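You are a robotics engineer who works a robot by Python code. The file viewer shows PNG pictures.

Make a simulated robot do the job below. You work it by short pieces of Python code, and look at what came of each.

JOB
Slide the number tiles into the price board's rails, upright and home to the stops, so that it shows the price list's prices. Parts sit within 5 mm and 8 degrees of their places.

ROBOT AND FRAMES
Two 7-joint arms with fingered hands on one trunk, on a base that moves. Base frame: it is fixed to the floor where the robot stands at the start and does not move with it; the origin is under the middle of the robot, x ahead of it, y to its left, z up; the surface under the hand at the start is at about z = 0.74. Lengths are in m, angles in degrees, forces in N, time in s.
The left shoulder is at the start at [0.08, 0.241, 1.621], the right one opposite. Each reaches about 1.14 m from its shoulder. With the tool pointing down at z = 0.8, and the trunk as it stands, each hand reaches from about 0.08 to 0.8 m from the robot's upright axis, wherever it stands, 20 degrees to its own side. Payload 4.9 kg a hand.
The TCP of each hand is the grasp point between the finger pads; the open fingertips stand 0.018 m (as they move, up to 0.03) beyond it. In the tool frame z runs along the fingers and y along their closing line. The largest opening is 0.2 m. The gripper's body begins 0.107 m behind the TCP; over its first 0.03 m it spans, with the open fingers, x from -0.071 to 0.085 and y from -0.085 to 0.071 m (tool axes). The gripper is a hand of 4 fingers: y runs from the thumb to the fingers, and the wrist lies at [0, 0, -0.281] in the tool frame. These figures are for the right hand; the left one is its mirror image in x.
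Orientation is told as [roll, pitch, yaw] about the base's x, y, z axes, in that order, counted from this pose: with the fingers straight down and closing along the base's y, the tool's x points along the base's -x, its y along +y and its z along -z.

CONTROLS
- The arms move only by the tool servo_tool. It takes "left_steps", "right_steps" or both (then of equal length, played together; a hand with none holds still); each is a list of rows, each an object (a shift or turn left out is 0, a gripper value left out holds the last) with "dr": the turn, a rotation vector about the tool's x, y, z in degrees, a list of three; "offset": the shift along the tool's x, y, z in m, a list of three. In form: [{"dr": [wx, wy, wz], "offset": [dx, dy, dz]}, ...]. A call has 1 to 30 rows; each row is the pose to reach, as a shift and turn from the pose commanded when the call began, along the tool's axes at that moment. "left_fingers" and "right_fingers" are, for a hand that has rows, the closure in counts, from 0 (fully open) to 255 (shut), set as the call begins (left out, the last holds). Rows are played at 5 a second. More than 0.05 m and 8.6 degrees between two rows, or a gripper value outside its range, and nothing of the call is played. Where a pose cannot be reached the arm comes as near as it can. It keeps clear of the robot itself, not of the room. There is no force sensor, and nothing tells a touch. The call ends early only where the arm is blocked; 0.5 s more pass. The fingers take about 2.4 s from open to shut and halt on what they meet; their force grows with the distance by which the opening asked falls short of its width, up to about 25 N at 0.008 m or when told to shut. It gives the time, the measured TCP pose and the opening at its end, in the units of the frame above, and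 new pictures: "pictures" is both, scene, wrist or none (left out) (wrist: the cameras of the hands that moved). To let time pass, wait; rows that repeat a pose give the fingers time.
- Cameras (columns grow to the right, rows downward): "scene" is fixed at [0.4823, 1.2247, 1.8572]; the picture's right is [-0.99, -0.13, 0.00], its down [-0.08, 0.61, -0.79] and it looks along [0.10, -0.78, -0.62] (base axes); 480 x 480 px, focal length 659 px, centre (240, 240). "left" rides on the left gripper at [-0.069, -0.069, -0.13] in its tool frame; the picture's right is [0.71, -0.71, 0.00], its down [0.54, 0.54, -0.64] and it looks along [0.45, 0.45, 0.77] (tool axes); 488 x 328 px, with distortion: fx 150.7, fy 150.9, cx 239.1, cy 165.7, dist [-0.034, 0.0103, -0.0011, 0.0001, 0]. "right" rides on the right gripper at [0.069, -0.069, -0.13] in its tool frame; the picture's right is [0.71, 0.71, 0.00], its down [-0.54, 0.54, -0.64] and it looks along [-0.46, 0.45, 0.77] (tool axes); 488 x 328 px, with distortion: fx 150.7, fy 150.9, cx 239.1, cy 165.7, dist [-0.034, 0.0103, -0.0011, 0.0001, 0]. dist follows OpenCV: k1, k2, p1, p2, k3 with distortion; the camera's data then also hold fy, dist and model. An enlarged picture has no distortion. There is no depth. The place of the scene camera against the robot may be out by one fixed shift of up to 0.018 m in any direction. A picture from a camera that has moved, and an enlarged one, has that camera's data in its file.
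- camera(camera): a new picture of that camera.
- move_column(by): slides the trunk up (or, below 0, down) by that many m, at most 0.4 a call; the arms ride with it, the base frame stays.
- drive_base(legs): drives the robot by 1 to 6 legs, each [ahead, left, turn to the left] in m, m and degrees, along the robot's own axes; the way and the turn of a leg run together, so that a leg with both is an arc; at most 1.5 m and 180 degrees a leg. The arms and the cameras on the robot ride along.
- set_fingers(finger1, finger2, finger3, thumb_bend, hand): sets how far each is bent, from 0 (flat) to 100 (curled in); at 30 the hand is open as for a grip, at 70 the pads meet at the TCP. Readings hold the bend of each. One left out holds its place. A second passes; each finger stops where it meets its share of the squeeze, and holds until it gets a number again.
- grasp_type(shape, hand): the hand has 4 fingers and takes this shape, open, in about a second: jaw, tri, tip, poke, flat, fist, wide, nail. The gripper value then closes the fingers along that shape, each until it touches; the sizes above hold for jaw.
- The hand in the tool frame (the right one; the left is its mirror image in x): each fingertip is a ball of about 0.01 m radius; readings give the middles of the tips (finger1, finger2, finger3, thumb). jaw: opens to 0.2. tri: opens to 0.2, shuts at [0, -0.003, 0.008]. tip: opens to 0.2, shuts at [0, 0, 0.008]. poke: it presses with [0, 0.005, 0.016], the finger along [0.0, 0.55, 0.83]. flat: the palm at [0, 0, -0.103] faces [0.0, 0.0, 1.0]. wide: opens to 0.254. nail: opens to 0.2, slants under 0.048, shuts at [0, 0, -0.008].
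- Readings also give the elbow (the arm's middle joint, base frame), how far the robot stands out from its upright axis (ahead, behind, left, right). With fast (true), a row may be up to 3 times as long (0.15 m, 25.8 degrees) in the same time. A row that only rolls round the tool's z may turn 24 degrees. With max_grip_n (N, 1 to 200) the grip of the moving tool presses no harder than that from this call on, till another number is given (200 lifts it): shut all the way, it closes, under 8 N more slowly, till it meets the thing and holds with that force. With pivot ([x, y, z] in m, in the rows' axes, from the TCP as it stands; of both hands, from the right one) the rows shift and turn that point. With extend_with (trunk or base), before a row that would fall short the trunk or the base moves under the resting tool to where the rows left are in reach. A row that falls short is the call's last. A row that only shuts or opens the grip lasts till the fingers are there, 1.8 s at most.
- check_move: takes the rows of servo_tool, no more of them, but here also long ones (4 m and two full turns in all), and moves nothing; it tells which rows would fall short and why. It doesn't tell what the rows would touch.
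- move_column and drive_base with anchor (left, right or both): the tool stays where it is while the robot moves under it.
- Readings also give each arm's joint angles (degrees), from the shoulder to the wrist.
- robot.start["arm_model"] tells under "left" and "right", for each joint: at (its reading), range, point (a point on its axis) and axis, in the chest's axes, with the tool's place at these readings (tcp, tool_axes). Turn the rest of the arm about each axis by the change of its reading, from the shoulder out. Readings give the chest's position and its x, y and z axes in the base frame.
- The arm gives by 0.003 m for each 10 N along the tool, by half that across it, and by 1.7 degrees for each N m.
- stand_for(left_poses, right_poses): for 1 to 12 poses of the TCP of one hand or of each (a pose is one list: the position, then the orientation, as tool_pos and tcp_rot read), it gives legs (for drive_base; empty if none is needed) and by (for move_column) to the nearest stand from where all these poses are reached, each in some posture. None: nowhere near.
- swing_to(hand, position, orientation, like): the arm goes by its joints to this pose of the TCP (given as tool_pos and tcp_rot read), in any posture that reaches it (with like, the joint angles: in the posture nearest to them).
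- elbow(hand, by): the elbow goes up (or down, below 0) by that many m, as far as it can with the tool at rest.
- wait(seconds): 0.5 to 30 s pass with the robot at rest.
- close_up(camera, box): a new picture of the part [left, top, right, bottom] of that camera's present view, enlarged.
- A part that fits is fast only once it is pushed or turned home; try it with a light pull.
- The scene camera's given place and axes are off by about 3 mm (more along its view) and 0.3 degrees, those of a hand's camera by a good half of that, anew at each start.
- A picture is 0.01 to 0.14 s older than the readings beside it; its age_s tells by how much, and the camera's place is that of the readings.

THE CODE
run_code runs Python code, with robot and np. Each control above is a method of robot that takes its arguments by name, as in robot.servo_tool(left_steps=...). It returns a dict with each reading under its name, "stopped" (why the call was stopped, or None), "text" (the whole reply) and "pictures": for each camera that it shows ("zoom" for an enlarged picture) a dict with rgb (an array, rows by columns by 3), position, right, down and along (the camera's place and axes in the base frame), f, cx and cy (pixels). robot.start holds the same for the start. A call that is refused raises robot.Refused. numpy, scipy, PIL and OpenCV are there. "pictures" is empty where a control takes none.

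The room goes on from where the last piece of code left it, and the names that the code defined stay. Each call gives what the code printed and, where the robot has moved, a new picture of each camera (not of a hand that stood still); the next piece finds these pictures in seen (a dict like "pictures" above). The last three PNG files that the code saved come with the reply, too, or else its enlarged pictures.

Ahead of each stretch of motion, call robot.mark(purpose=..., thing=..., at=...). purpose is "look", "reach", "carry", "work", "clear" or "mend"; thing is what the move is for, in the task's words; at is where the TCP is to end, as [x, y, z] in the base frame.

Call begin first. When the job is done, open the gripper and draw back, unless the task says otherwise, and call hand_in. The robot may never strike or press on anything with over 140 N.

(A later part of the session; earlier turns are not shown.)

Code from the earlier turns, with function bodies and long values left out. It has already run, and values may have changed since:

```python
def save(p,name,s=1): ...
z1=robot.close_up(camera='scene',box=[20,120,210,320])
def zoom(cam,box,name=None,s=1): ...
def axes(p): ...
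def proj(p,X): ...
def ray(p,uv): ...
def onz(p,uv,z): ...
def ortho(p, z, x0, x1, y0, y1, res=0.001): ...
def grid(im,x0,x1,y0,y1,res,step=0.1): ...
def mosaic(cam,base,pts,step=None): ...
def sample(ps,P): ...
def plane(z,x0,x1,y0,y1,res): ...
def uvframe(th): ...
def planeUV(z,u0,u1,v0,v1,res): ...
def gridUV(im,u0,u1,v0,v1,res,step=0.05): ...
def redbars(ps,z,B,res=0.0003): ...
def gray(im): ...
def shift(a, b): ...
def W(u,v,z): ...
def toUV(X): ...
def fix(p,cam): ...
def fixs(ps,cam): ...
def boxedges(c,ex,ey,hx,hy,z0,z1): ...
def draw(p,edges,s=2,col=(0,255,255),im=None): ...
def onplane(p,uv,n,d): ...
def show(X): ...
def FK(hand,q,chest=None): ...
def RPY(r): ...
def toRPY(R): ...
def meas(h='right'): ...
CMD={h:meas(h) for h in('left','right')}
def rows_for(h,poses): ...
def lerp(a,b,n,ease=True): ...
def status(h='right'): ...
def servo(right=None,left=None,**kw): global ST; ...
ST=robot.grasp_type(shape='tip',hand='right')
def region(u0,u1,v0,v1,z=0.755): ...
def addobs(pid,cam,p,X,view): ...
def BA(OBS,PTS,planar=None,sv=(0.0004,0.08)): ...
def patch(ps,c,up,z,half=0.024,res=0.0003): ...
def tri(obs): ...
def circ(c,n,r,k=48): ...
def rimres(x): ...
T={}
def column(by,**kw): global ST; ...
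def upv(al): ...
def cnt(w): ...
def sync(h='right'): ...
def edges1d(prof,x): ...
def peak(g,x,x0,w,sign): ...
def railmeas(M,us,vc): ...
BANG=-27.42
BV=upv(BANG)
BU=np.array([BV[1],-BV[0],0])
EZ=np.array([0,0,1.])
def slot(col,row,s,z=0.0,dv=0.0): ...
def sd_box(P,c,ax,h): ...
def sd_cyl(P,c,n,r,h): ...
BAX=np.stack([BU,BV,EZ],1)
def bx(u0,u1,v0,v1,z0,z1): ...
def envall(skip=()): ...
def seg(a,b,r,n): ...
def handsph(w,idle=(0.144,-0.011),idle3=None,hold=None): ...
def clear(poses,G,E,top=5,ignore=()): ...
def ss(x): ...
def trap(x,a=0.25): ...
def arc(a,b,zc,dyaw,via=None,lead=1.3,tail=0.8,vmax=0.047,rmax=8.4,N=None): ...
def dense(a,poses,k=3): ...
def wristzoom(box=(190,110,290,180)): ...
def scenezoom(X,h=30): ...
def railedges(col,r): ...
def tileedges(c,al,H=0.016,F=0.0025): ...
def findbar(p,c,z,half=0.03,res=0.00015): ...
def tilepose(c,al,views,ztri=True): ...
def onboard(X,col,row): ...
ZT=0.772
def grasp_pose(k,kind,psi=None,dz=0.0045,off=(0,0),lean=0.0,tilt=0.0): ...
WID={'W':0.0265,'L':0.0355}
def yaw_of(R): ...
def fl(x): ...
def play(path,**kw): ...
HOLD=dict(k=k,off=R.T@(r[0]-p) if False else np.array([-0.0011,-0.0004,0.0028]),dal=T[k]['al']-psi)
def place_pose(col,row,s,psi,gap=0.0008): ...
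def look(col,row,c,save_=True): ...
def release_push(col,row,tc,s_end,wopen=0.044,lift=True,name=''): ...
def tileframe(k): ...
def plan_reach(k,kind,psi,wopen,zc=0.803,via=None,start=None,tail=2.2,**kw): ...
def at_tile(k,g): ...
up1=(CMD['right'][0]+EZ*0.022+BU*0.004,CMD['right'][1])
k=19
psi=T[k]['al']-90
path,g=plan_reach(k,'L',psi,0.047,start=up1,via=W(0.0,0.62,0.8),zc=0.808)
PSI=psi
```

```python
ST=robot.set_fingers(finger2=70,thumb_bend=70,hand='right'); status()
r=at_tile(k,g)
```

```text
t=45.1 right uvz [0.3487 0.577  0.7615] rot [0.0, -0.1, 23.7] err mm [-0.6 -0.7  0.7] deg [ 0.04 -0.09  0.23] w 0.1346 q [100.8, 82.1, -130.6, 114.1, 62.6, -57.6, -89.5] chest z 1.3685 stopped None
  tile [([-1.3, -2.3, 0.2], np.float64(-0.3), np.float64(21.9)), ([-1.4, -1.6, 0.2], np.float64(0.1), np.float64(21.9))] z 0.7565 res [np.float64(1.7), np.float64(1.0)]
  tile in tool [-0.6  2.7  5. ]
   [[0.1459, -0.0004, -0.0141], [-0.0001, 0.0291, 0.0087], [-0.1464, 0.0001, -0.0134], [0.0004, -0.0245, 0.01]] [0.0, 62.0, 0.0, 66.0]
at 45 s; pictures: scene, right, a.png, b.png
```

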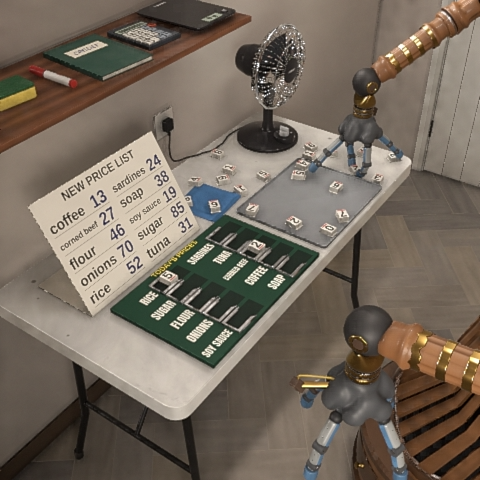

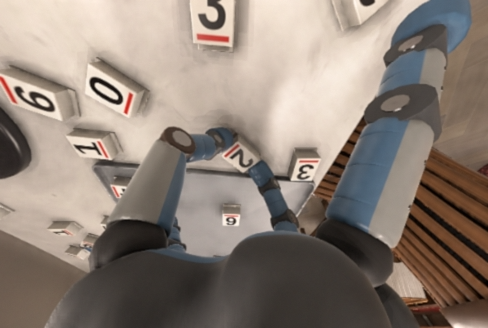

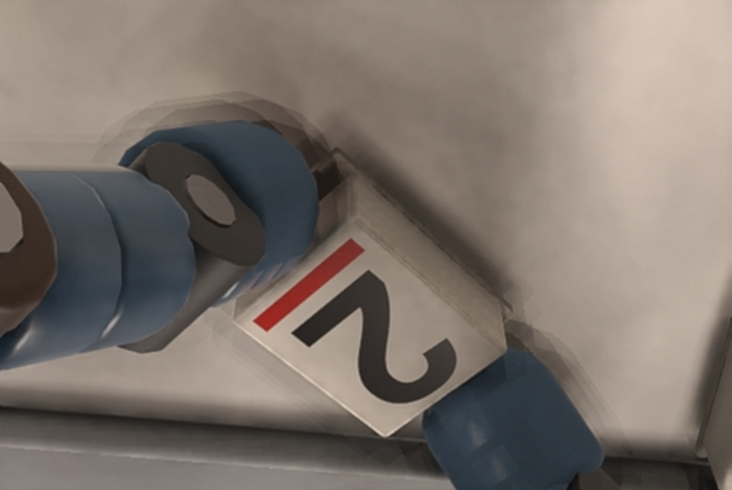

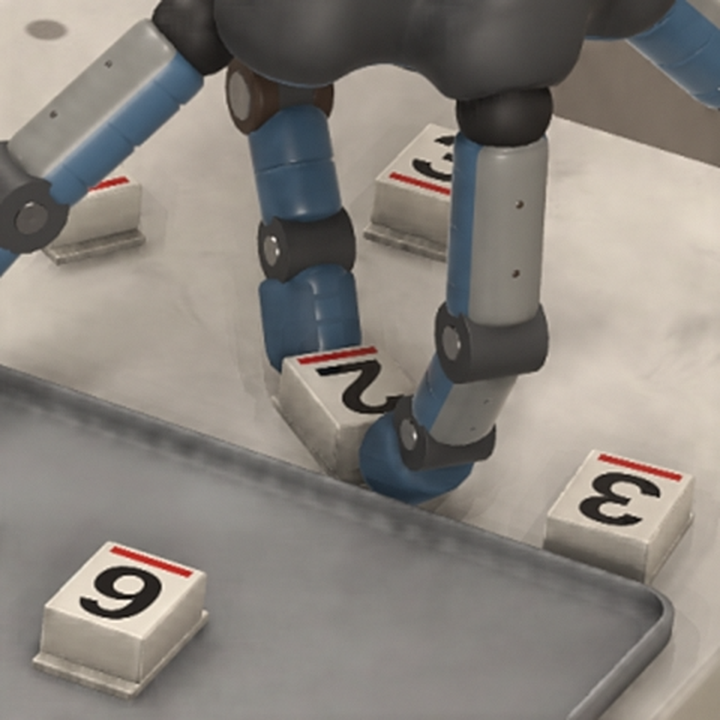

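```python
def set_hold(k,r):
    global HOLD
    p,R=meas(); T[k]['c'],T[k]['al']=r
    HOLD=dict(k=k,off=R.T@(r[0]-p),Rt=CMD['right'][1].T@tileframe(k),dal=T[k]['al']-PSI)
def place_pose(col,row,s,gap):
    R=BAX@HOLD['Rt'].T; return slot(col,row,s,ZT+gap)-R@HOLD['off'],R
def plan_carry(col,row,s,psi2,kind,zc=0.806,via=None,gap=0.002,G=None):
    sync(); goal=place_pose(col,row,s,gap)
    dy=yaw_of(goal[1])-yaw_of(CMD['right'][1]); dy=(psi2-PSI)+((dy-(psi2-PSI)+180)%360-180)
    path=arc(CMD['right'],goal,zc,dy,via=via,tail=1.8)
    print('rows',len(path),'turn',round(dy),clear(dense(CMD['right'],path)[3:],G or handsph(WID[kind],hold=kind),envall([HOLD['k']]),8))
    print(robot.check_move(right_steps=rows_for('right',path)[:30])['text'].split('\n')[0])
    return path,goal,PSI+dy
set_hold(k,r)
path,goal,psi2=plan_carry('L',0,0.084,-117.4,'L',via=W(0.0,0.63,0.8))
```

```text
rows 24 turn -141 [('held/board', 4.3, 68), ('held/wallL0-1', 5.3, 68), ('f2tip/board', 5.8, 68), ('thtip/board', 5.8, 68), ('held/wallL01', 7.8, 68), ('held/wallL11', 9.6, 68), ('f2tip/wallL01', 11.4, 68), ('thtip/wallL11', 11.5, 68)]
every row is in reach
at 45 s; pictures: scene
```

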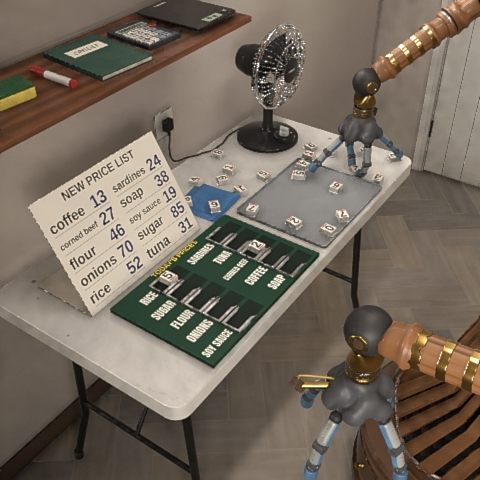

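```python
def do_carry(path,goal,psi2,col,row,name):
    global PSI
    robot.mark(purpose='carry',thing=name,at=fl(goal[0]))
    play(path); PSI=psi2
    print('  ',ST['right_fingertips'],ST['right_bend'])
    p,R=meas(); return look(col,row,p+R@HOLD['off'])
r=do_carry(path,goal,psi2,'L',0,'number tile 2 to the rice rail')
```

```text
t=50.4 right uvz [-0.3568  0.7211  0.7785] rot [0.2, -0.2, -117.1] err mm [ 0.5  0.5 -0.5] deg [-0.27 -0.09  0.21] w 0.1345 q [5.3, 56.7, -67.3, 48.3, 50.8, -82.7, 65.8] chest z 1.3726 stopped None
   [[0.1459, -0.0004, -0.0141], [-0.0001, 0.0293, 0.0101], [-0.1464, 0.0001, -0.0134], [0.0002, -0.02, 0.0119]] [0.0, 61.0, 0.0, 69.0]
  tile [([-1.3, 0.3, 0.0], np.float64(0.1), np.float64(21.7))] 
  on board s,dv,z [8.200e+01 5.000e-01 7.735e+02] angle 0.1
at 50 s; pictures: scene, right, a.png, b.png
```

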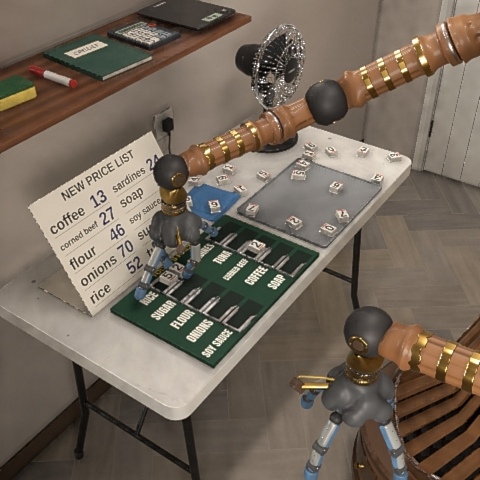

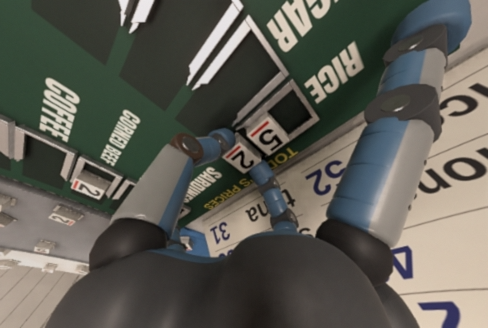

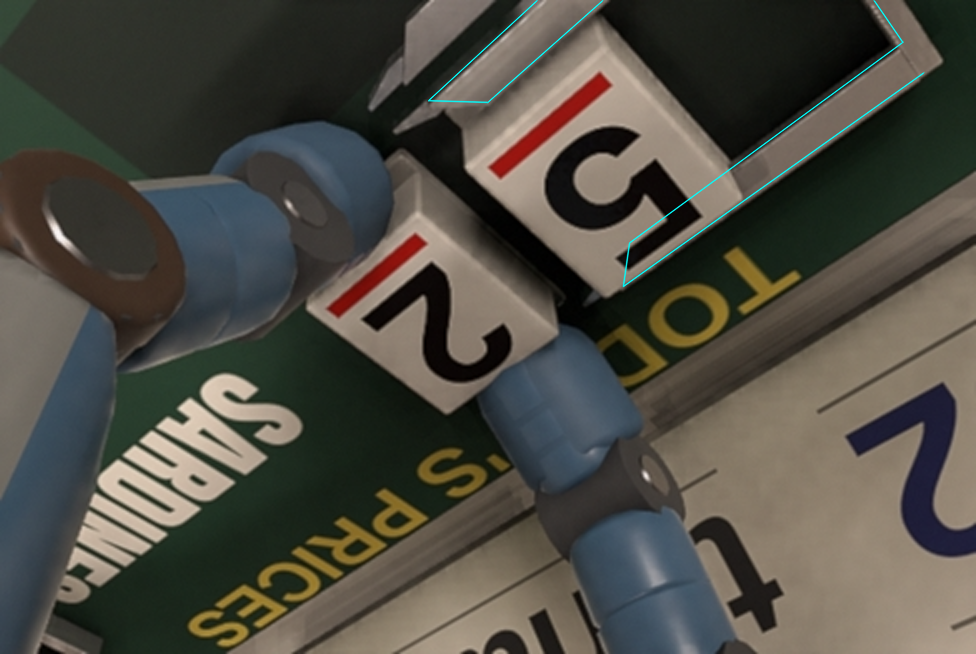

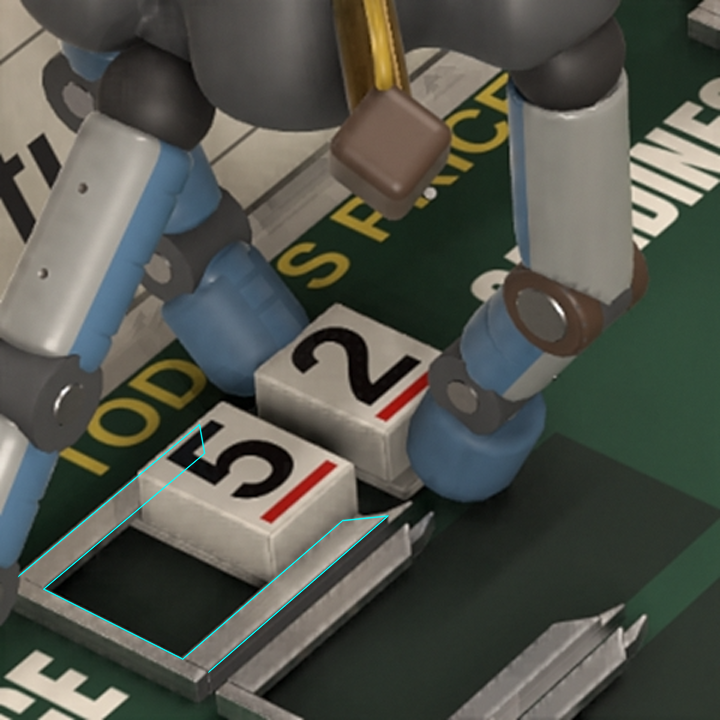

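```python
PO=0.0235
def release_push(col,row,tc,s_end,wopen=0.050,lift=True,name='',Rp=None):
    """tile (top centre tc) is held by its ends at the rail's mouth: let go, get behind it, push"""
    sync(); p,R=CMD['right']; d=onboard(tc,col,row); Rp=R if Rp is None else Rp
    zp=ZT+0.0045
    low=(np.r_[p[:2],max(zp,p[2]-0.002)],R); back=(slot(col,row,d[0]+0.030,zp,d[1]*0.5),Rp)
    robot.mark(purpose='work',thing=f'slide {name} into its rail',at=fl(slot(col,row,s_end+PO,zp)))
    servo(right=[low]+lerp(low,back,3),right_fingers=cnt(wopen))
    b2=(slot(col,row,d[0]+0.029,zp,d[1]*0.5),Rp); e=(slot(col,row,s_end+PO,zp),Rp)
    n=int(np.ceil(np.linalg.norm(e[0]-b2[0])/0.009))
    rows=[b2,b2]+lerp(b2,e,n)
    if lift: rows+=[e,(e[0]+BU*0.004+EZ*0.008,Rp),(e[0]+BU*0.008+EZ*0.024,Rp)]
    servo(right=rows,right_fingers=cnt(0.008))
    print('  ',ST['right_fingertips'],ST['right_bend'])
def check_row(col,row,ss_=(0.014,0.042)):
    b=scenezoom(slot(col,row,0.035,ZT),24); a=wristzoom((170,100,330,210)); out=[]
    for s in ss_:
        c=slot(col,row,s,ZT); r=tilepose(c,BANG,[b]) or tilepose(c,BANG,[a])
        if r: print('  s,dv',(onboard(r[0],col,row)[:2]*1000).round(1),'angle',round(r[1]-BANG,1))
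        out.append(r)
    E=railedges(col,row); save(draw(a,E,1.5),'a.png'); save(draw(b,E,1.5),'b.png'); return out
release_push('L',0,r[0],0.040,name='number tiles 5 and 2',lift=False)
check_row('L',0);
```

```text
t=52.4 right uvz [-0.3279  0.7256  0.7755] rot [0.3, -0.1, -117.1] err mm [ 1.9 -0.5 -1. ] deg [-0.23 -0.22  0.21] w 0.0499 q [11.1, 55.1, -70.1, 55.2, 50.5, -84.2, 66.9] chest z 1.371 stopped None
t=55.5 right uvz [-0.3754  0.7262  0.774 ] rot [0.2, -0.2, -117.3] err mm [ 1.9 -1.6 -2.5] deg [-0.27 -0.09  0.01] w 0.0077 q [1.4, 58.5, -66.8, 42.0, 52.3, -80.5, 64.4] chest z 1.371 stopped None
   [[0.1367, 0.0002, -0.0055], [-0.0016, 0.0108, 0.0074], [-0.1365, 0.0, -0.0056], [-0.0001, -0.0121, 0.0065]] [11.0, 70.0, 11.0, 68.0]
  tile [([0.3, 0.1, 0.0], np.float64(0.2), np.float64(22.2))] 
  s,dv [14.3  0.1] angle 0.2
  tile [([0.1, -0.0, 0.0], np.float64(0.4), np.float64(22.0))] 
  s,dv [42.1 -0. ] angle 0.4
at 56 s; pictures: scene, right, a.png, b.png
```

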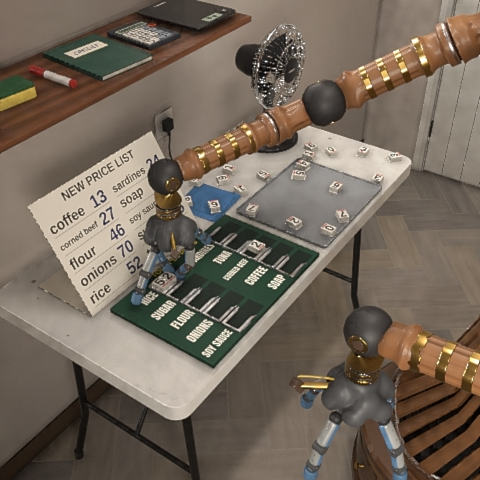

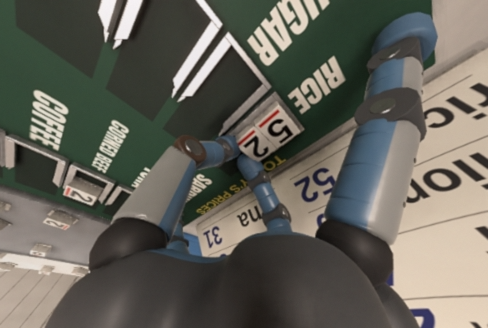

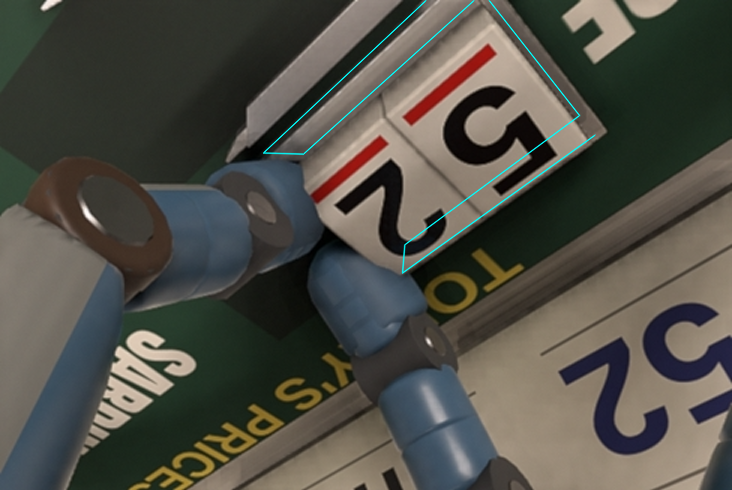

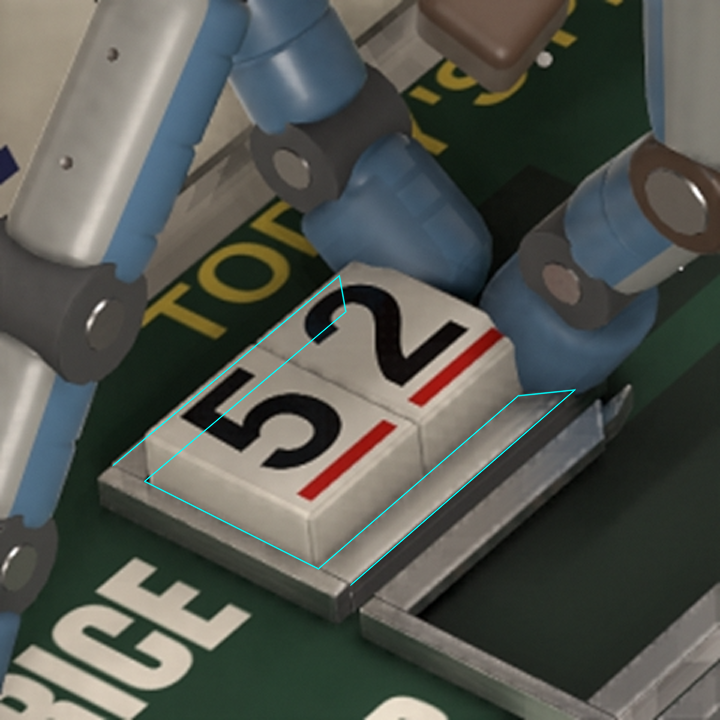

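```python
def placed(k,col,row,s): T[k].update(c=slot(col,row,s,ZT),al=BANG,placed=True); T[k].pop('R',None)
placed(8,'L',0,0.014); placed(19,'L',0,0.042)
sync(); k=17; psi=T[k]['al']-90
up1=(CMD['right'][0]+EZ*0.024+BU*0.008,CMD['right'][1])
path,g=plan_reach(k,'L',psi,0.047,start=up1,via=W(0.0,0.68,0.8),zc=0.808,dz=0.0038)
```

```text
rows 22 turn -1 [('f2tip/table', 1.9, 65), ('thtip/table', 1.9, 65), ('f2tip/F17', 5.1, 65), ('thtip/F17', 5.1, 65), ('f2tip/T17', 5.7, 64), ('thtip/T17', 5.7, 64), ('f2/T17', 11.6, 65)]
every row is in reach
at 56 s; pictures: scene
```

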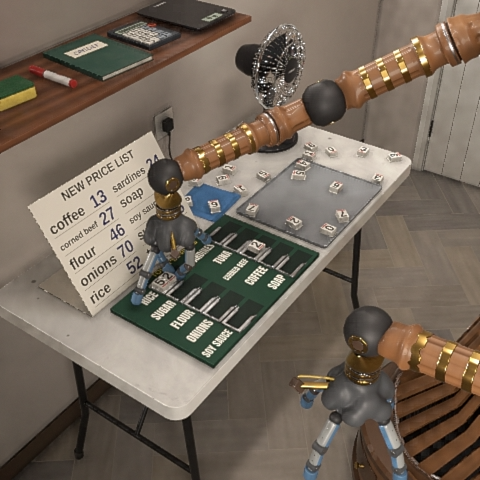

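```python
def do_reach(k,path,g,psi,wopen):
    global PSI
    robot.mark(purpose='reach',thing=f"number tile {T[k]['d']}",at=fl(g[0]))
    play(path,right_fingers=cnt(wopen)); PSI=psi
    return at_tile(k,g)
def pinch(k,g,f2=70,th=70):
    global ST
    ST=robot.set_fingers(finger2=f2,thumb_bend=th,hand='right')
    r=at_tile(k,g); set_hold(k,r); return r
robot.mark(purpose='clear',thing='number tiles 5 and 2',at=fl(up1[0]))
c0=CMD['right']; servo(right=[(c0[0]+BU*0.004+EZ*0.006,c0[1]),up1]); sync()
path,g=plan_reach(k,'L',psi,0.047,via=W(0.0,0.68,0.8),zc=0.808,dz=0.0038)
r=do_reach(k,path,g,psi,0.047)
```

```text
t=56.5 right uvz [-0.3688  0.7258  0.7984] rot [0.4, -0.1, -117.0] err mm [0.3 1.4 0.4] deg [-0.27 -0.31  0.31] w 0.0065 q [4.7, 58.7, -68.2, 48.1, 52.6, -83.4, 66.5] chest z 1.3726 stopped None
rows 22 turn -1 [('f2tip/table', 1.9, 65), ('thtip/table', 1.9, 65), ('f2tip/F17', 5.1, 65), ('thtip/F17', 5.1, 65), ('f2tip/T17', 5.7, 64), ('thtip/T17', 5.7, 64), ('f2/T17', 11.6, 65)]
every row is in reach
t=62.2 right uvz [0.3427 0.7409 0.7591] rot [0.2, -0.2, -118.4] err mm [ 0.   0.3 -0.8] deg [-0.27 -0.08  0.03] w 0.0466 q [94.7, 50.8, -93.2, 89.9, 50.5, -87.3, 25.7] chest z 1.3698 stopped None
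  tile [([-2.0, -1.2, 1.5], np.float64(-0.2), np.float64(22.1)), ([-2.1, -1.1, 1.5], np.float64(0.1), np.float64(21.9))] z 0.7575 res [np.float64(0.1), np.float64(0.1)]
  tile in tool [ 1.7 -1.1  1.6]
   [[0.1461, 0.0003, -0.0135], [0.0, 0.0332, 0.0084], [-0.146, 0.0004, -0.0135], [0.0004, -0.0329, 0.008]] [0.0, 61.0, 0.0, 61.0]
at 62 s; pictures: scene, right, a.png, b.png
```

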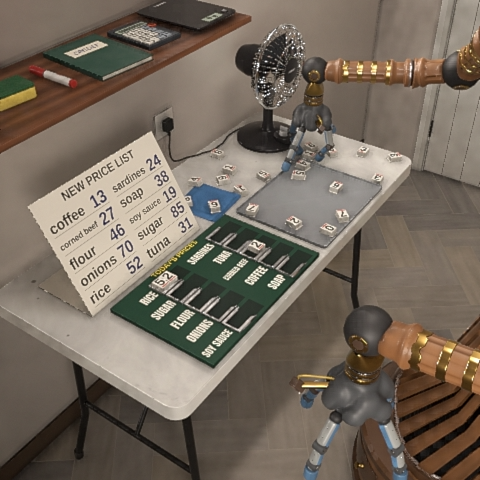

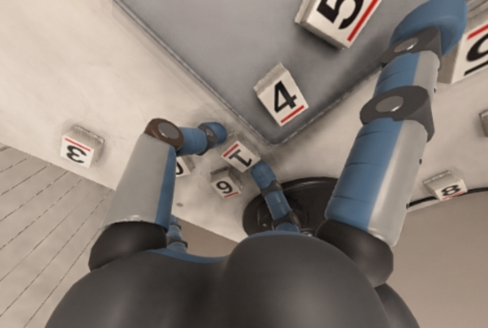

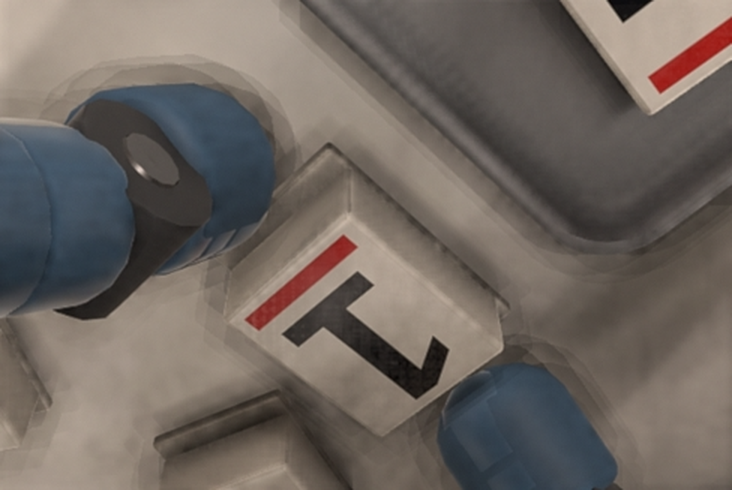

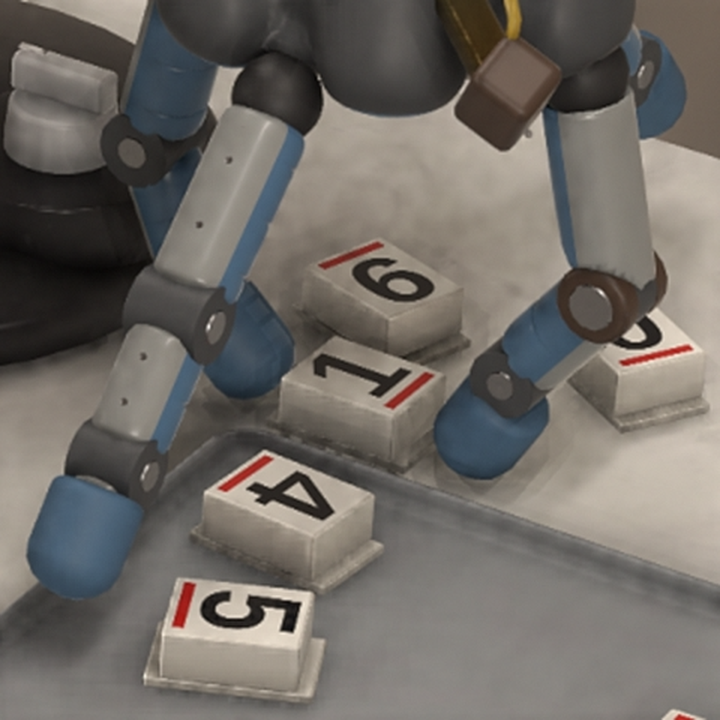

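```python
def at_tile(k,g):
    a=wristzoom(); b=scenezoom(g[0]); p,R=meas()
    r=tilepose(T[k]['c'],T[k]['al'],[a],False); r2=tilepose(T[k]['c'],T[k]['al'],[b],False); save(a,'a.png',1.5); save(b,'b.png',1.5)
    r=r or r2
    if r: print('  tile in tool',(R.T@(r[0]-p)*1000).round(1))
    print('  ',ST['right_fingertips'],ST['right_bend']); return r
r=pinch(k,g)
path,goal,psi2=plan_carry('L',4,0.084,-117.4,'L',gap=0.003)
```

```text
tile [([-0.8, 3.1, 0.0], np.float64(-0.1), np.float64(22.0))] 
  tile [([0.2, 2.8, 0.0], np.float64(0.1), np.float64(22.0))] 
  tile in tool [1.4 4.6 5.4]
   [[0.1461, 0.0003, -0.0135], [-0.0002, 0.0302, 0.009], [-0.146, 0.0004, -0.0135], [0.0002, -0.0228, 0.0091]] [0.0, 62.0, 0.0, 66.0]
rows 23 turn 1 [('held/board', 5.7, 65), ('f2tip/board', 7.2, 65), ('thtip/board', 7.3, 65), ('held/wallL4-1', 7.4, 65), ('held/wallL41', 10.8, 65), ('f2tip/wallL41', 13.9, 65), ('thtip/wallL4-1', 14.8, 65), ('f2tip/wallL3-1', 14.9, 65)]
every row is in reach
at 63 s; pictures: scene, right, a.png, b.png
```

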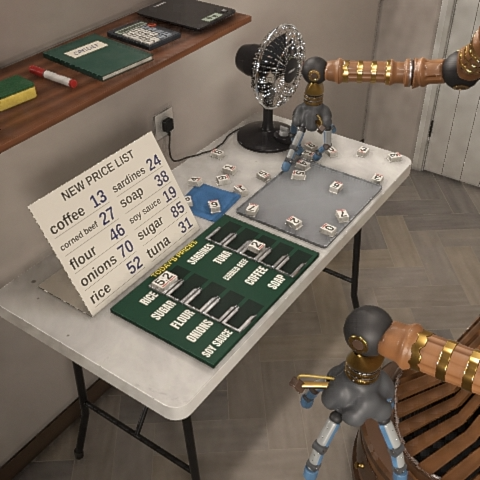

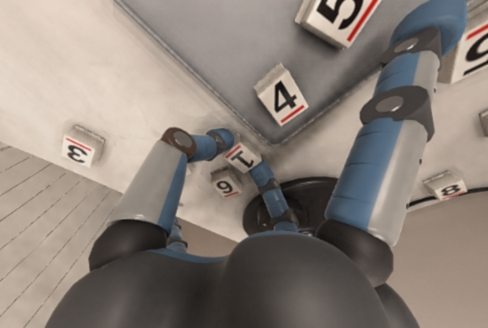

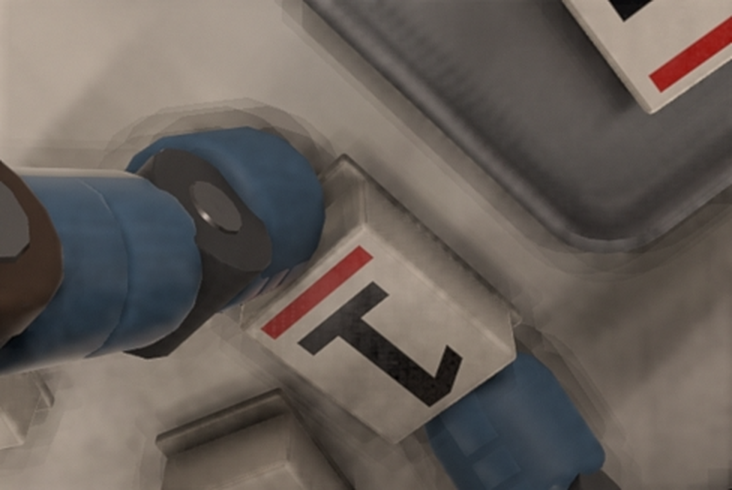

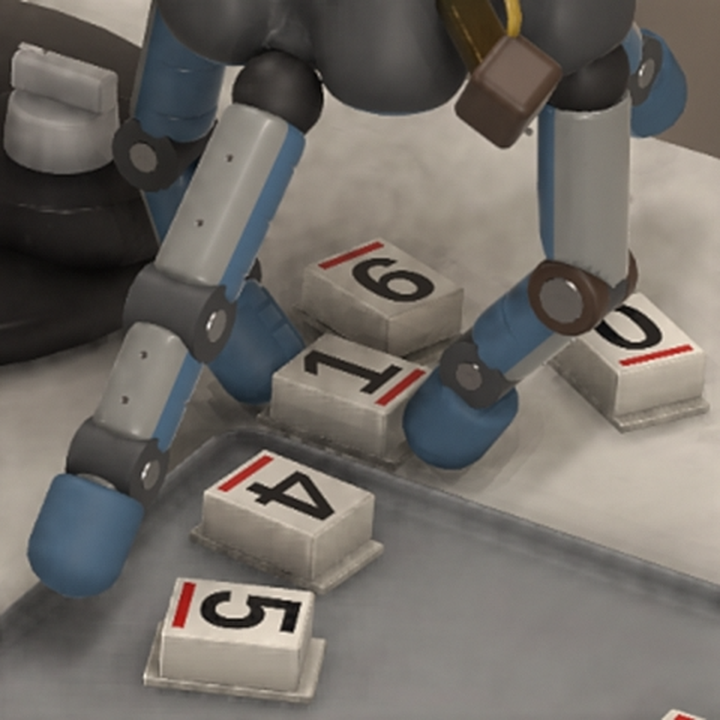

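```python
r=do_carry(path,goal,psi2,'L',4,'number tile 1 to the soy sauce rail')
```

```text
t=69.2 right uvz [-0.3566  0.4945  0.7803] rot [0.0, 0.1, -117.2] err mm [-0.2  1.  -0.1] deg [ 0.09 -0.05  0.15] w 0.134 q [12.1, 41.3, -73.8, 85.4, 39.7, -96.8, 89.8] chest z 1.3714 stopped None
   [[0.1461, 0.0003, -0.0135], [-0.0002, 0.0302, 0.009], [-0.146, 0.0004, -0.0135], [-0.0008, -0.0223, 0.0098]] [0.0, 62.0, 0.0, 67.0]
  tile [([0.2, -2.4, 1.2], np.float64(0.0), np.float64(21.4)), ([0.3, -3.2, 1.2], np.float64(-0.0), np.float64(21.9))] z 0.7761 res [np.float64(1.1), np.float64(1.2)]
  on board s,dv,z [ 83.5  -3.4 776.1] angle -0.0
at 69 s; pictures: scene, right, a.png, b.png
```

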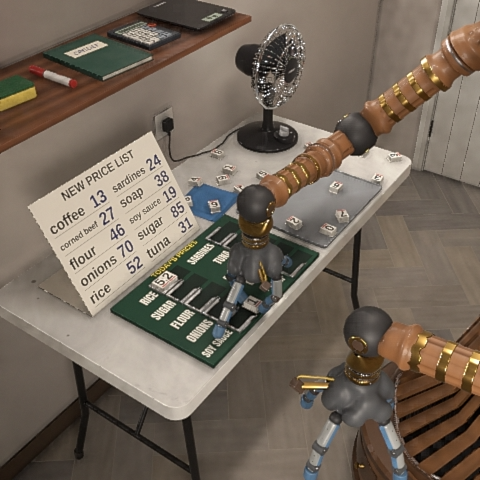

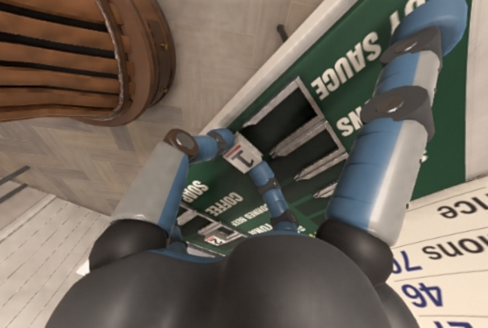

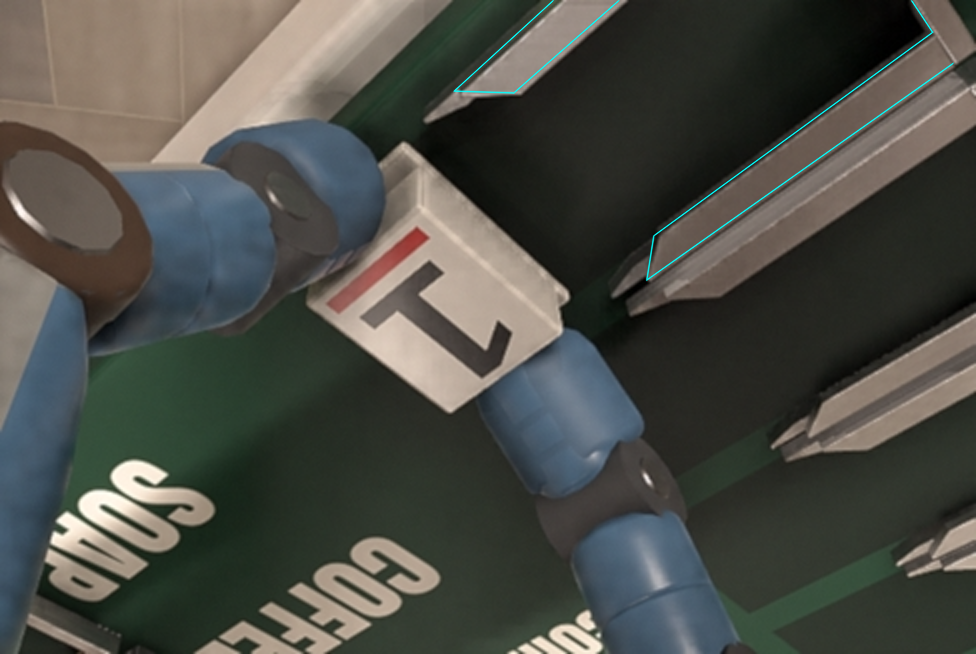

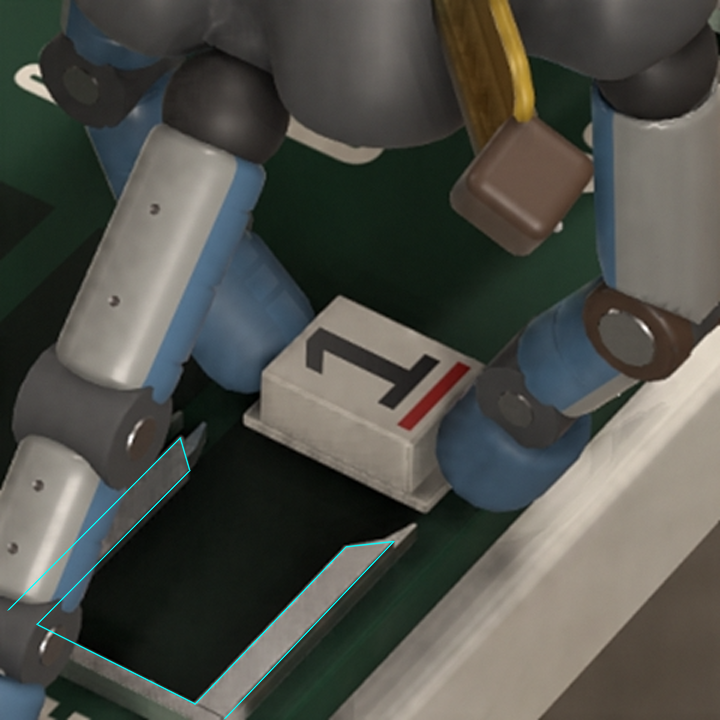

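```python
def set_down(col,row,tc,s=None):
    sync(); p,R=CMD['right']; d=onboard(tc,col,row); s=d[0] if s is None else s
    mv=BU*(s-d[0])-BV*d[1]+EZ*(ZT+0.0003-d[2])
    servo(right=[(p+mv*np.array([0.9,0.9,0.4]),R),(p+mv,R)])
    return tc+(meas()[0]-p)
tc=set_down('L',4,slot('L',4,0.0843,0.7752,-0.0027)); print(onboard(tc,'L',4))
release_push('L',4,tc,0.045,name='number tile 1')
check_row('L',4,(0.045,));
```

```text
t=70.0 right uvz [-0.3552  0.4971  0.7781] rot [-0.1, 0.1, -117.2] err mm [-0.7 -1.2  0.7] deg [0.13 0.04 0.15] w 0.1339 q [12.0, 41.4, -73.6, 84.6, 39.8, -96.4, 89.3] chest z 1.3715 stopped None
[ 8.56475048e-02 -8.57638346e-05  7.73000000e-01]
t=71.2 right uvz [-0.3252  0.5008  0.7745] rot [0.0, 0.2, -117.2] err mm [ 1.1 -0.9 -2. ] deg [ 0.18 -0.09  0.15] w 0.0652 q [17.3, 38.9, -75.5, 89.2, 37.9, -98.1, 88.1] chest z 1.3713 stopped None
t=74.4 right uvz [-0.3658  0.5012  0.7996] rot [0.1, 0.2, -117.2] err mm [ 1.9  0.4 -0.9] deg [ 0.13 -0.18  0.15] w 0.028 q [10.3, 42.8, -71.7, 85.0, 40.7, -98.2, 89.9] chest z 1.37 stopped None
   [[0.1159, 0.0, 0.0059], [-0.0004, 0.0156, 0.0028], [-0.1153, -0.0001, 0.0065], [0.0003, -0.0148, 0.0038]] [26.0, 70.0, 26.0, 66.0]
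  tile [([14.2, 0.2, 0.0], np.float64(-1.1), np.float64(21.3))] 
  s,dv [59.2  0.2] angle -1.1
at 75 s; pictures: scene, right, a.png, b.png
```

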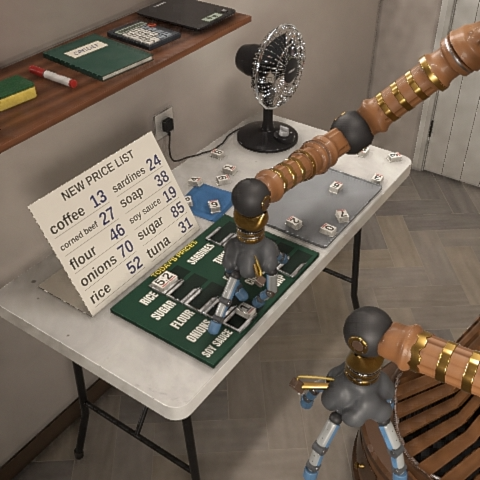

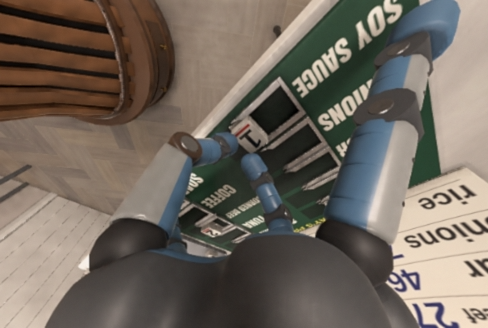

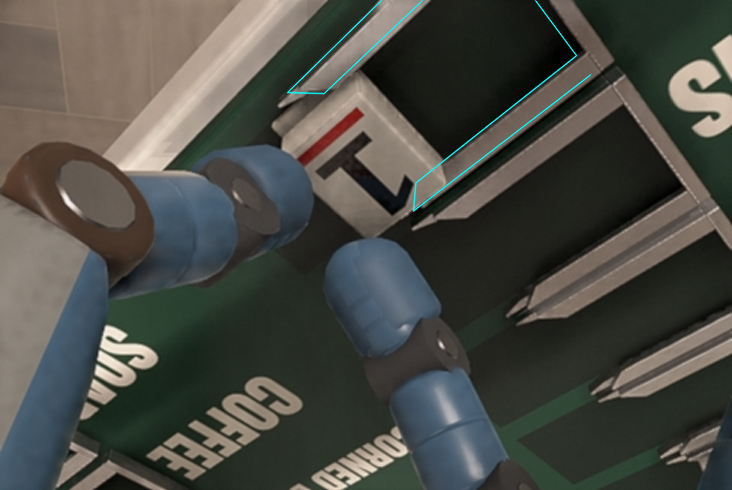

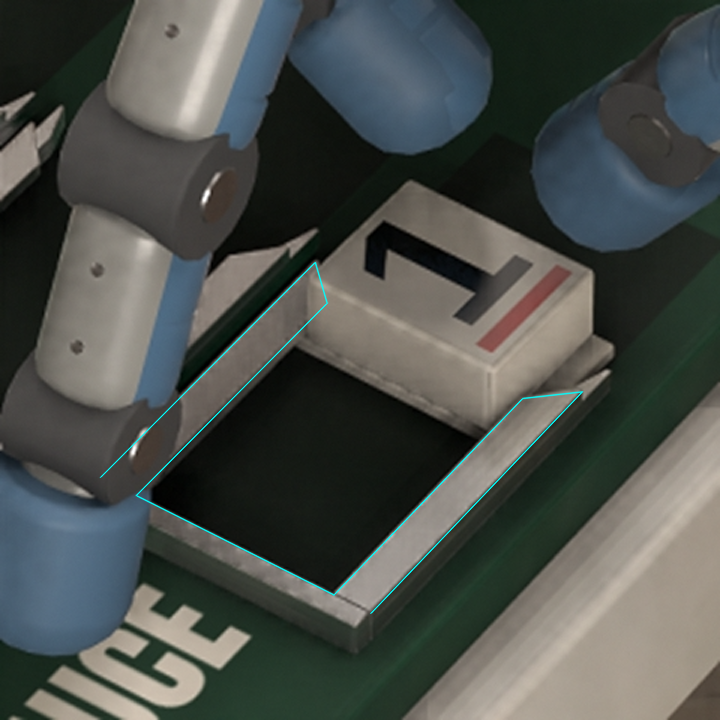

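```python
placed(17,'L',4,0.0592)
z=zoom('scene',[20,120,210,320]); z0_=z1['pictures']['zoom']
s_,q=shift(z0_['rgb'][100:420,60:420].copy(),z['rgb'][100:420,60:420].copy()); print(s_,q)
def survey(B=(-0.6,0.55,0.44,1.06),name='c.png'):
    S=robot.camera(camera='scene')['pictures']['scene']
    M=fixs(mosaic('scene',S,region(*B)),'scene'); res=0.0008
    save(gridUV(sample(M,planeUV(0.76,*B,res)),*B,res),name); return M
def release_push(col,row,tc,s_end,wopen=0.047,lift=True,name='',Rp=None,first=None):
    """tile (top centre tc) is held by its ends at the rail's mouth: let go, get behind it, push"""
    global ST
    sync(); p,R=CMD['right']; d=onboard(tc,col,row); Rp=R if Rp is None else Rp
    zp=ZT+0.0055
    back=(slot(col,row,d[0]+0.030,zp,d[1]*0.5),Rp)
    robot.mark(purpose='work',thing=f'slide {name} into its rail',at=fl(slot(col,row,s_end+PO,zp)))
    servo(right=[CMD['right']]+lerp((p,R),back,3),right_fingers=cnt(wopen))
    if abs(ST['right_gripper_width']-wopen)>0.004: raise RuntimeError('fingers not there')
    dz=meas()[0][2]-zp; hold=CMD['right']; sync(); hold=CMD['right']
    e=(slot(col,row,s_end+PO,zp),Rp); n=int(np.ceil(np.linalg.norm(e[0]-hold[0])/0.009))
    rows=[hold]+lerp(hold,e,n)
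    if lift: rows+=[e,(e[0]+BU*0.004+EZ*0.006,Rp),(e[0]+BU*0.008+EZ*0.024,Rp)]
    servo(right=rows,right_fingers=cnt(0.009))
    print('  ',ST['right_fingertips'],ST['right_bend'])
sync(); k=7; psi=T[k]['al']-90
print(clear([grasp_pose(k,'L',psi,dz=0.005)],handsph(0.0355,(0.125,0.002)),envall([k]),6))
path,g=plan_reach(k,'L',psi,0.047,zc=0.81,dz=0.005,via=W(-0.12,0.64,0.8))
```

```text
[-7.6293945e-06 -8.6784363e-03] 0.9566006660461426
[('f1/cloth', 3.0, 0), ('f2tip/table', 3.0, 0), ('thtip/table', 3.0, 0), ('f1/table', 8.5, 0), ('f3/table', 8.5, 0), ('f2tip/cloth', 9.4, 0)]
rows 19 turn 54 [('f2tip/table', 3.0, 56), ('thtip/table', 3.0, 56), ('f2tip/cloth', 5.2, 56), ('f2tip/T7', 5.7, 56), ('thtip/T7', 5.7, 56), ('f2tip/F7', 5.9, 56), ('thtip/F7', 5.9, 56)]
every row is in reach
at 75 s; pictures: scene, 265_zoom.png
```

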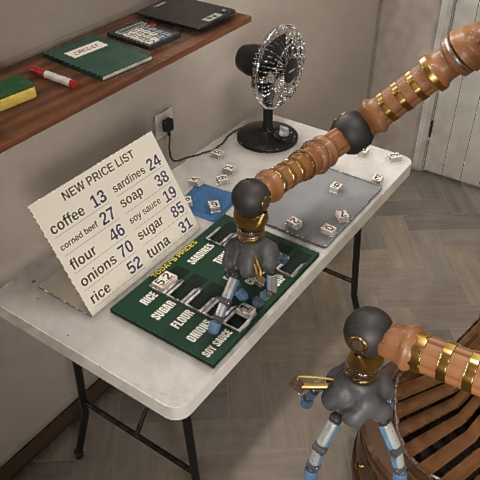

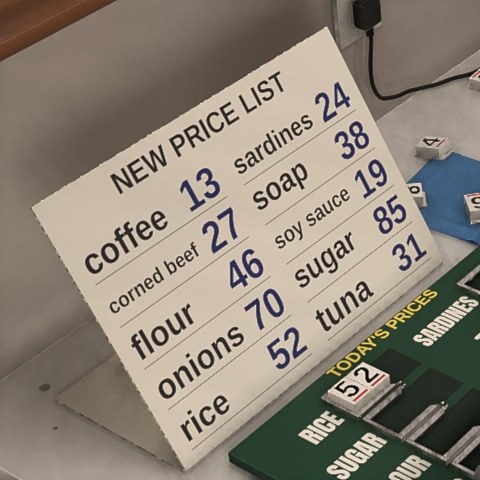

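```python
r=do_reach(k,path,g,psi,0.047)
```

```text
t=79.7 right uvz [0.0703 0.8895 0.7614] rot [-0.1, -0.1, -63.7] err mm [ 0.  -2.4  0.4] deg [-0.13  0.05 -0.27] w 0.0469 q [50.4, 58.6, -84.6, 60.7, 59.6, -79.2, -14.7] chest z 1.371 stopped None
  tile [([0.3, 1.5, 0.0], np.float64(-0.0), np.float64(22.1))] 
  tile [([0.0, 0.0, 0.0], np.float64(-0.1), np.float64(21.9))] 
  tile in tool [0.8 1.7 5.4]
   [[0.1465, -0.0001, -0.0137], [-0.0003, 0.0327, 0.0083], [-0.1402, 0.0003, -0.0083], [0.0006, -0.033, 0.0081]] [0.0, 61.0, 0.0, 61.0]
at 80 s; pictures: scene, right, a.png, b.png
```

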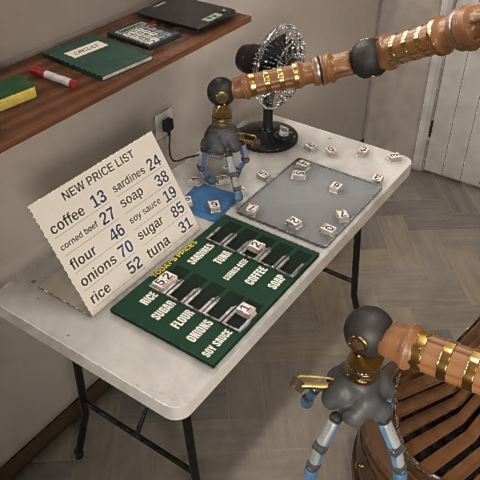

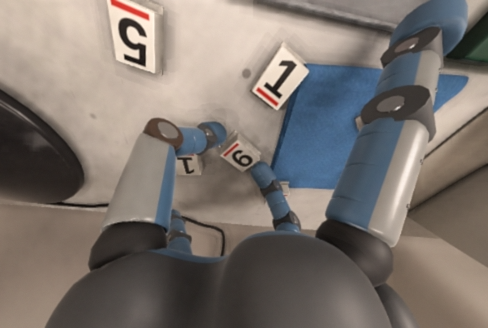

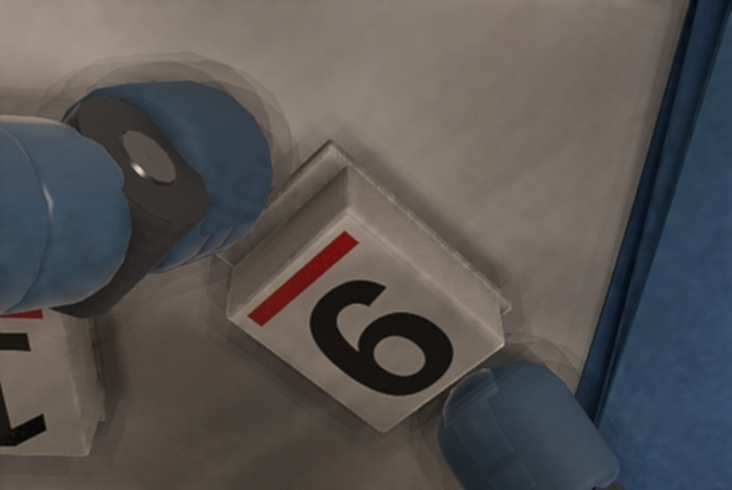

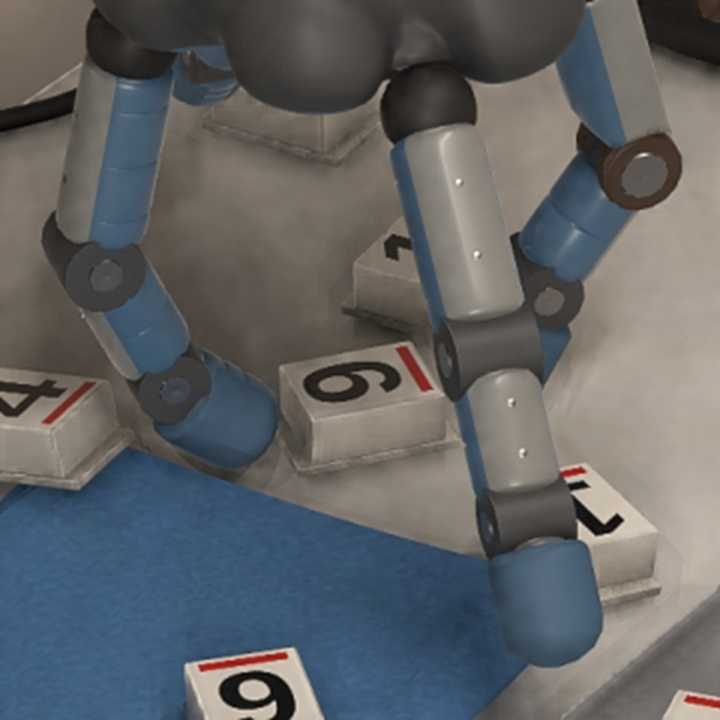

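```python
def hold_pred(k,r):
    set_hold(k,r); HOLD['off'][1]=0.0003
def grip_carry(k,r,kind,col,row,s,psi2,name,gap=0.004,go=True,**kw):
    global PSI
    hold_pred(k,r)
    path,goal,psi2=plan_carry(col,row,s,psi2,kind,gap=gap,G=handsph(WID[kind],(0.116,0.006),hold=kind),**kw)
    if not go: return
    robot.mark(purpose='carry',thing=name,at=fl(goal[0]))
    play([CMD['right']]+path,right_fingers=cnt(WID[kind]-0.008)); PSI=psi2
    print('  ',ST['right_fingertips'],ST['right_bend'])
    return hover(col,row)
def hover(col,row):
    p,R=meas(); c=p+R@HOLD['off']
    a=wristzoom((180,110,320,210)); b=scenezoom(c); E=railedges(col,row)
    save(draw(a,E,1.5),'a.png'); save(draw(b,E,1.5),'b.png')
    tilepose(c,BANG,[a,b]); r=tilepose(c,BANG,[a,b],False)
    if r: print('  on board s,dv,z',(onboard(r[0],col,row)*1000).round(1).tolist(),'angle',round(r[1]-BANG,1))
    return r
grip_carry(k,r,'L','L',4,0.093,-117.4,'',go=False,zc=0.812,via=W(-0.11,0.65,0.8))
```

```text
rows 20 turn -54 [('held/board', 6.7, 56), ('held/T17', 7.3, 53), ('f2tip/board', 8.2, 56), ('thtip/board', 8.2, 56), ('held/F17', 8.9, 56), ('f1/board', 9.7, 56), ('f3/board', 9.7, 56), ('f1/stopL4', 12.6, 56)]
every row is in reach
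at 80 s; pictures: scene
```

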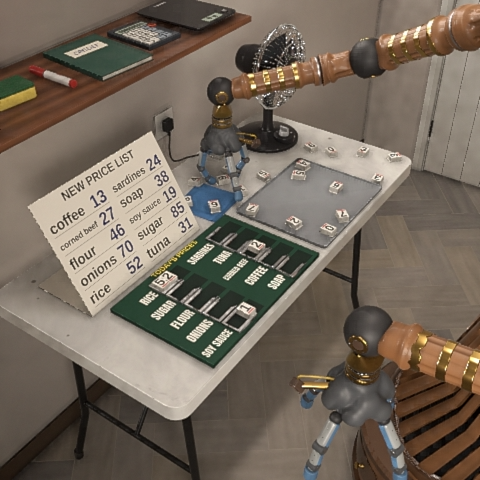

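```python
r=grip_carry(k,r,'L','L',4,0.093,-117.4,'number tile 9 to the soy sauce rail',zc=0.812,via=W(-0.11,0.65,0.8))
```

```text
rows 20 turn -54 [('held/board', 6.7, 56), ('held/T17', 7.3, 53), ('f2tip/board', 8.2, 56), ('thtip/board', 8.2, 56), ('held/F17', 8.9, 56), ('f1/board', 9.7, 56), ('f3/board', 9.7, 56), ('f1/stopL4', 12.6, 56)]
every row is in reach
t=85.5 right uvz [-0.3498  0.4989  0.7797] rot [0.1, -0.2, -117.3] err mm [ 0.7  2.4 -1.7] deg [-0.22  0.    0.12] w 0.0348 q [13.0, 40.7, -73.7, 86.1, 39.0, -97.5, 89.3] chest z 1.3718 stopped None
   [[0.1167, 0.0001, 0.0058], [0.0, 0.0249, 0.0069], [-0.1228, 0.0002, 0.0043], [0.0003, -0.0265, 0.0067]] [26.0, 64.0, 19.0, 63.0]
  tile [([-2.6, -4.0, 6.0], np.float64(0.3), np.float64(21.6)), ([-2.4, -5.5, 6.0], np.float64(0.5), np.float64(21.8))] z 0.7802 res [np.float64(2.4), np.float64(2.5)]
  tile [([0.5, -1.4, 0.0], np.float64(0.3), np.float64(21.6)), ([2.9, -2.2, 0.0], np.float64(0.5), np.float64(21.8))] 
  on board s,dv,z [92.3, -2.3, 774.3] angle 0.4
at 86 s; pictures: scene, right, a.png, b.png
```

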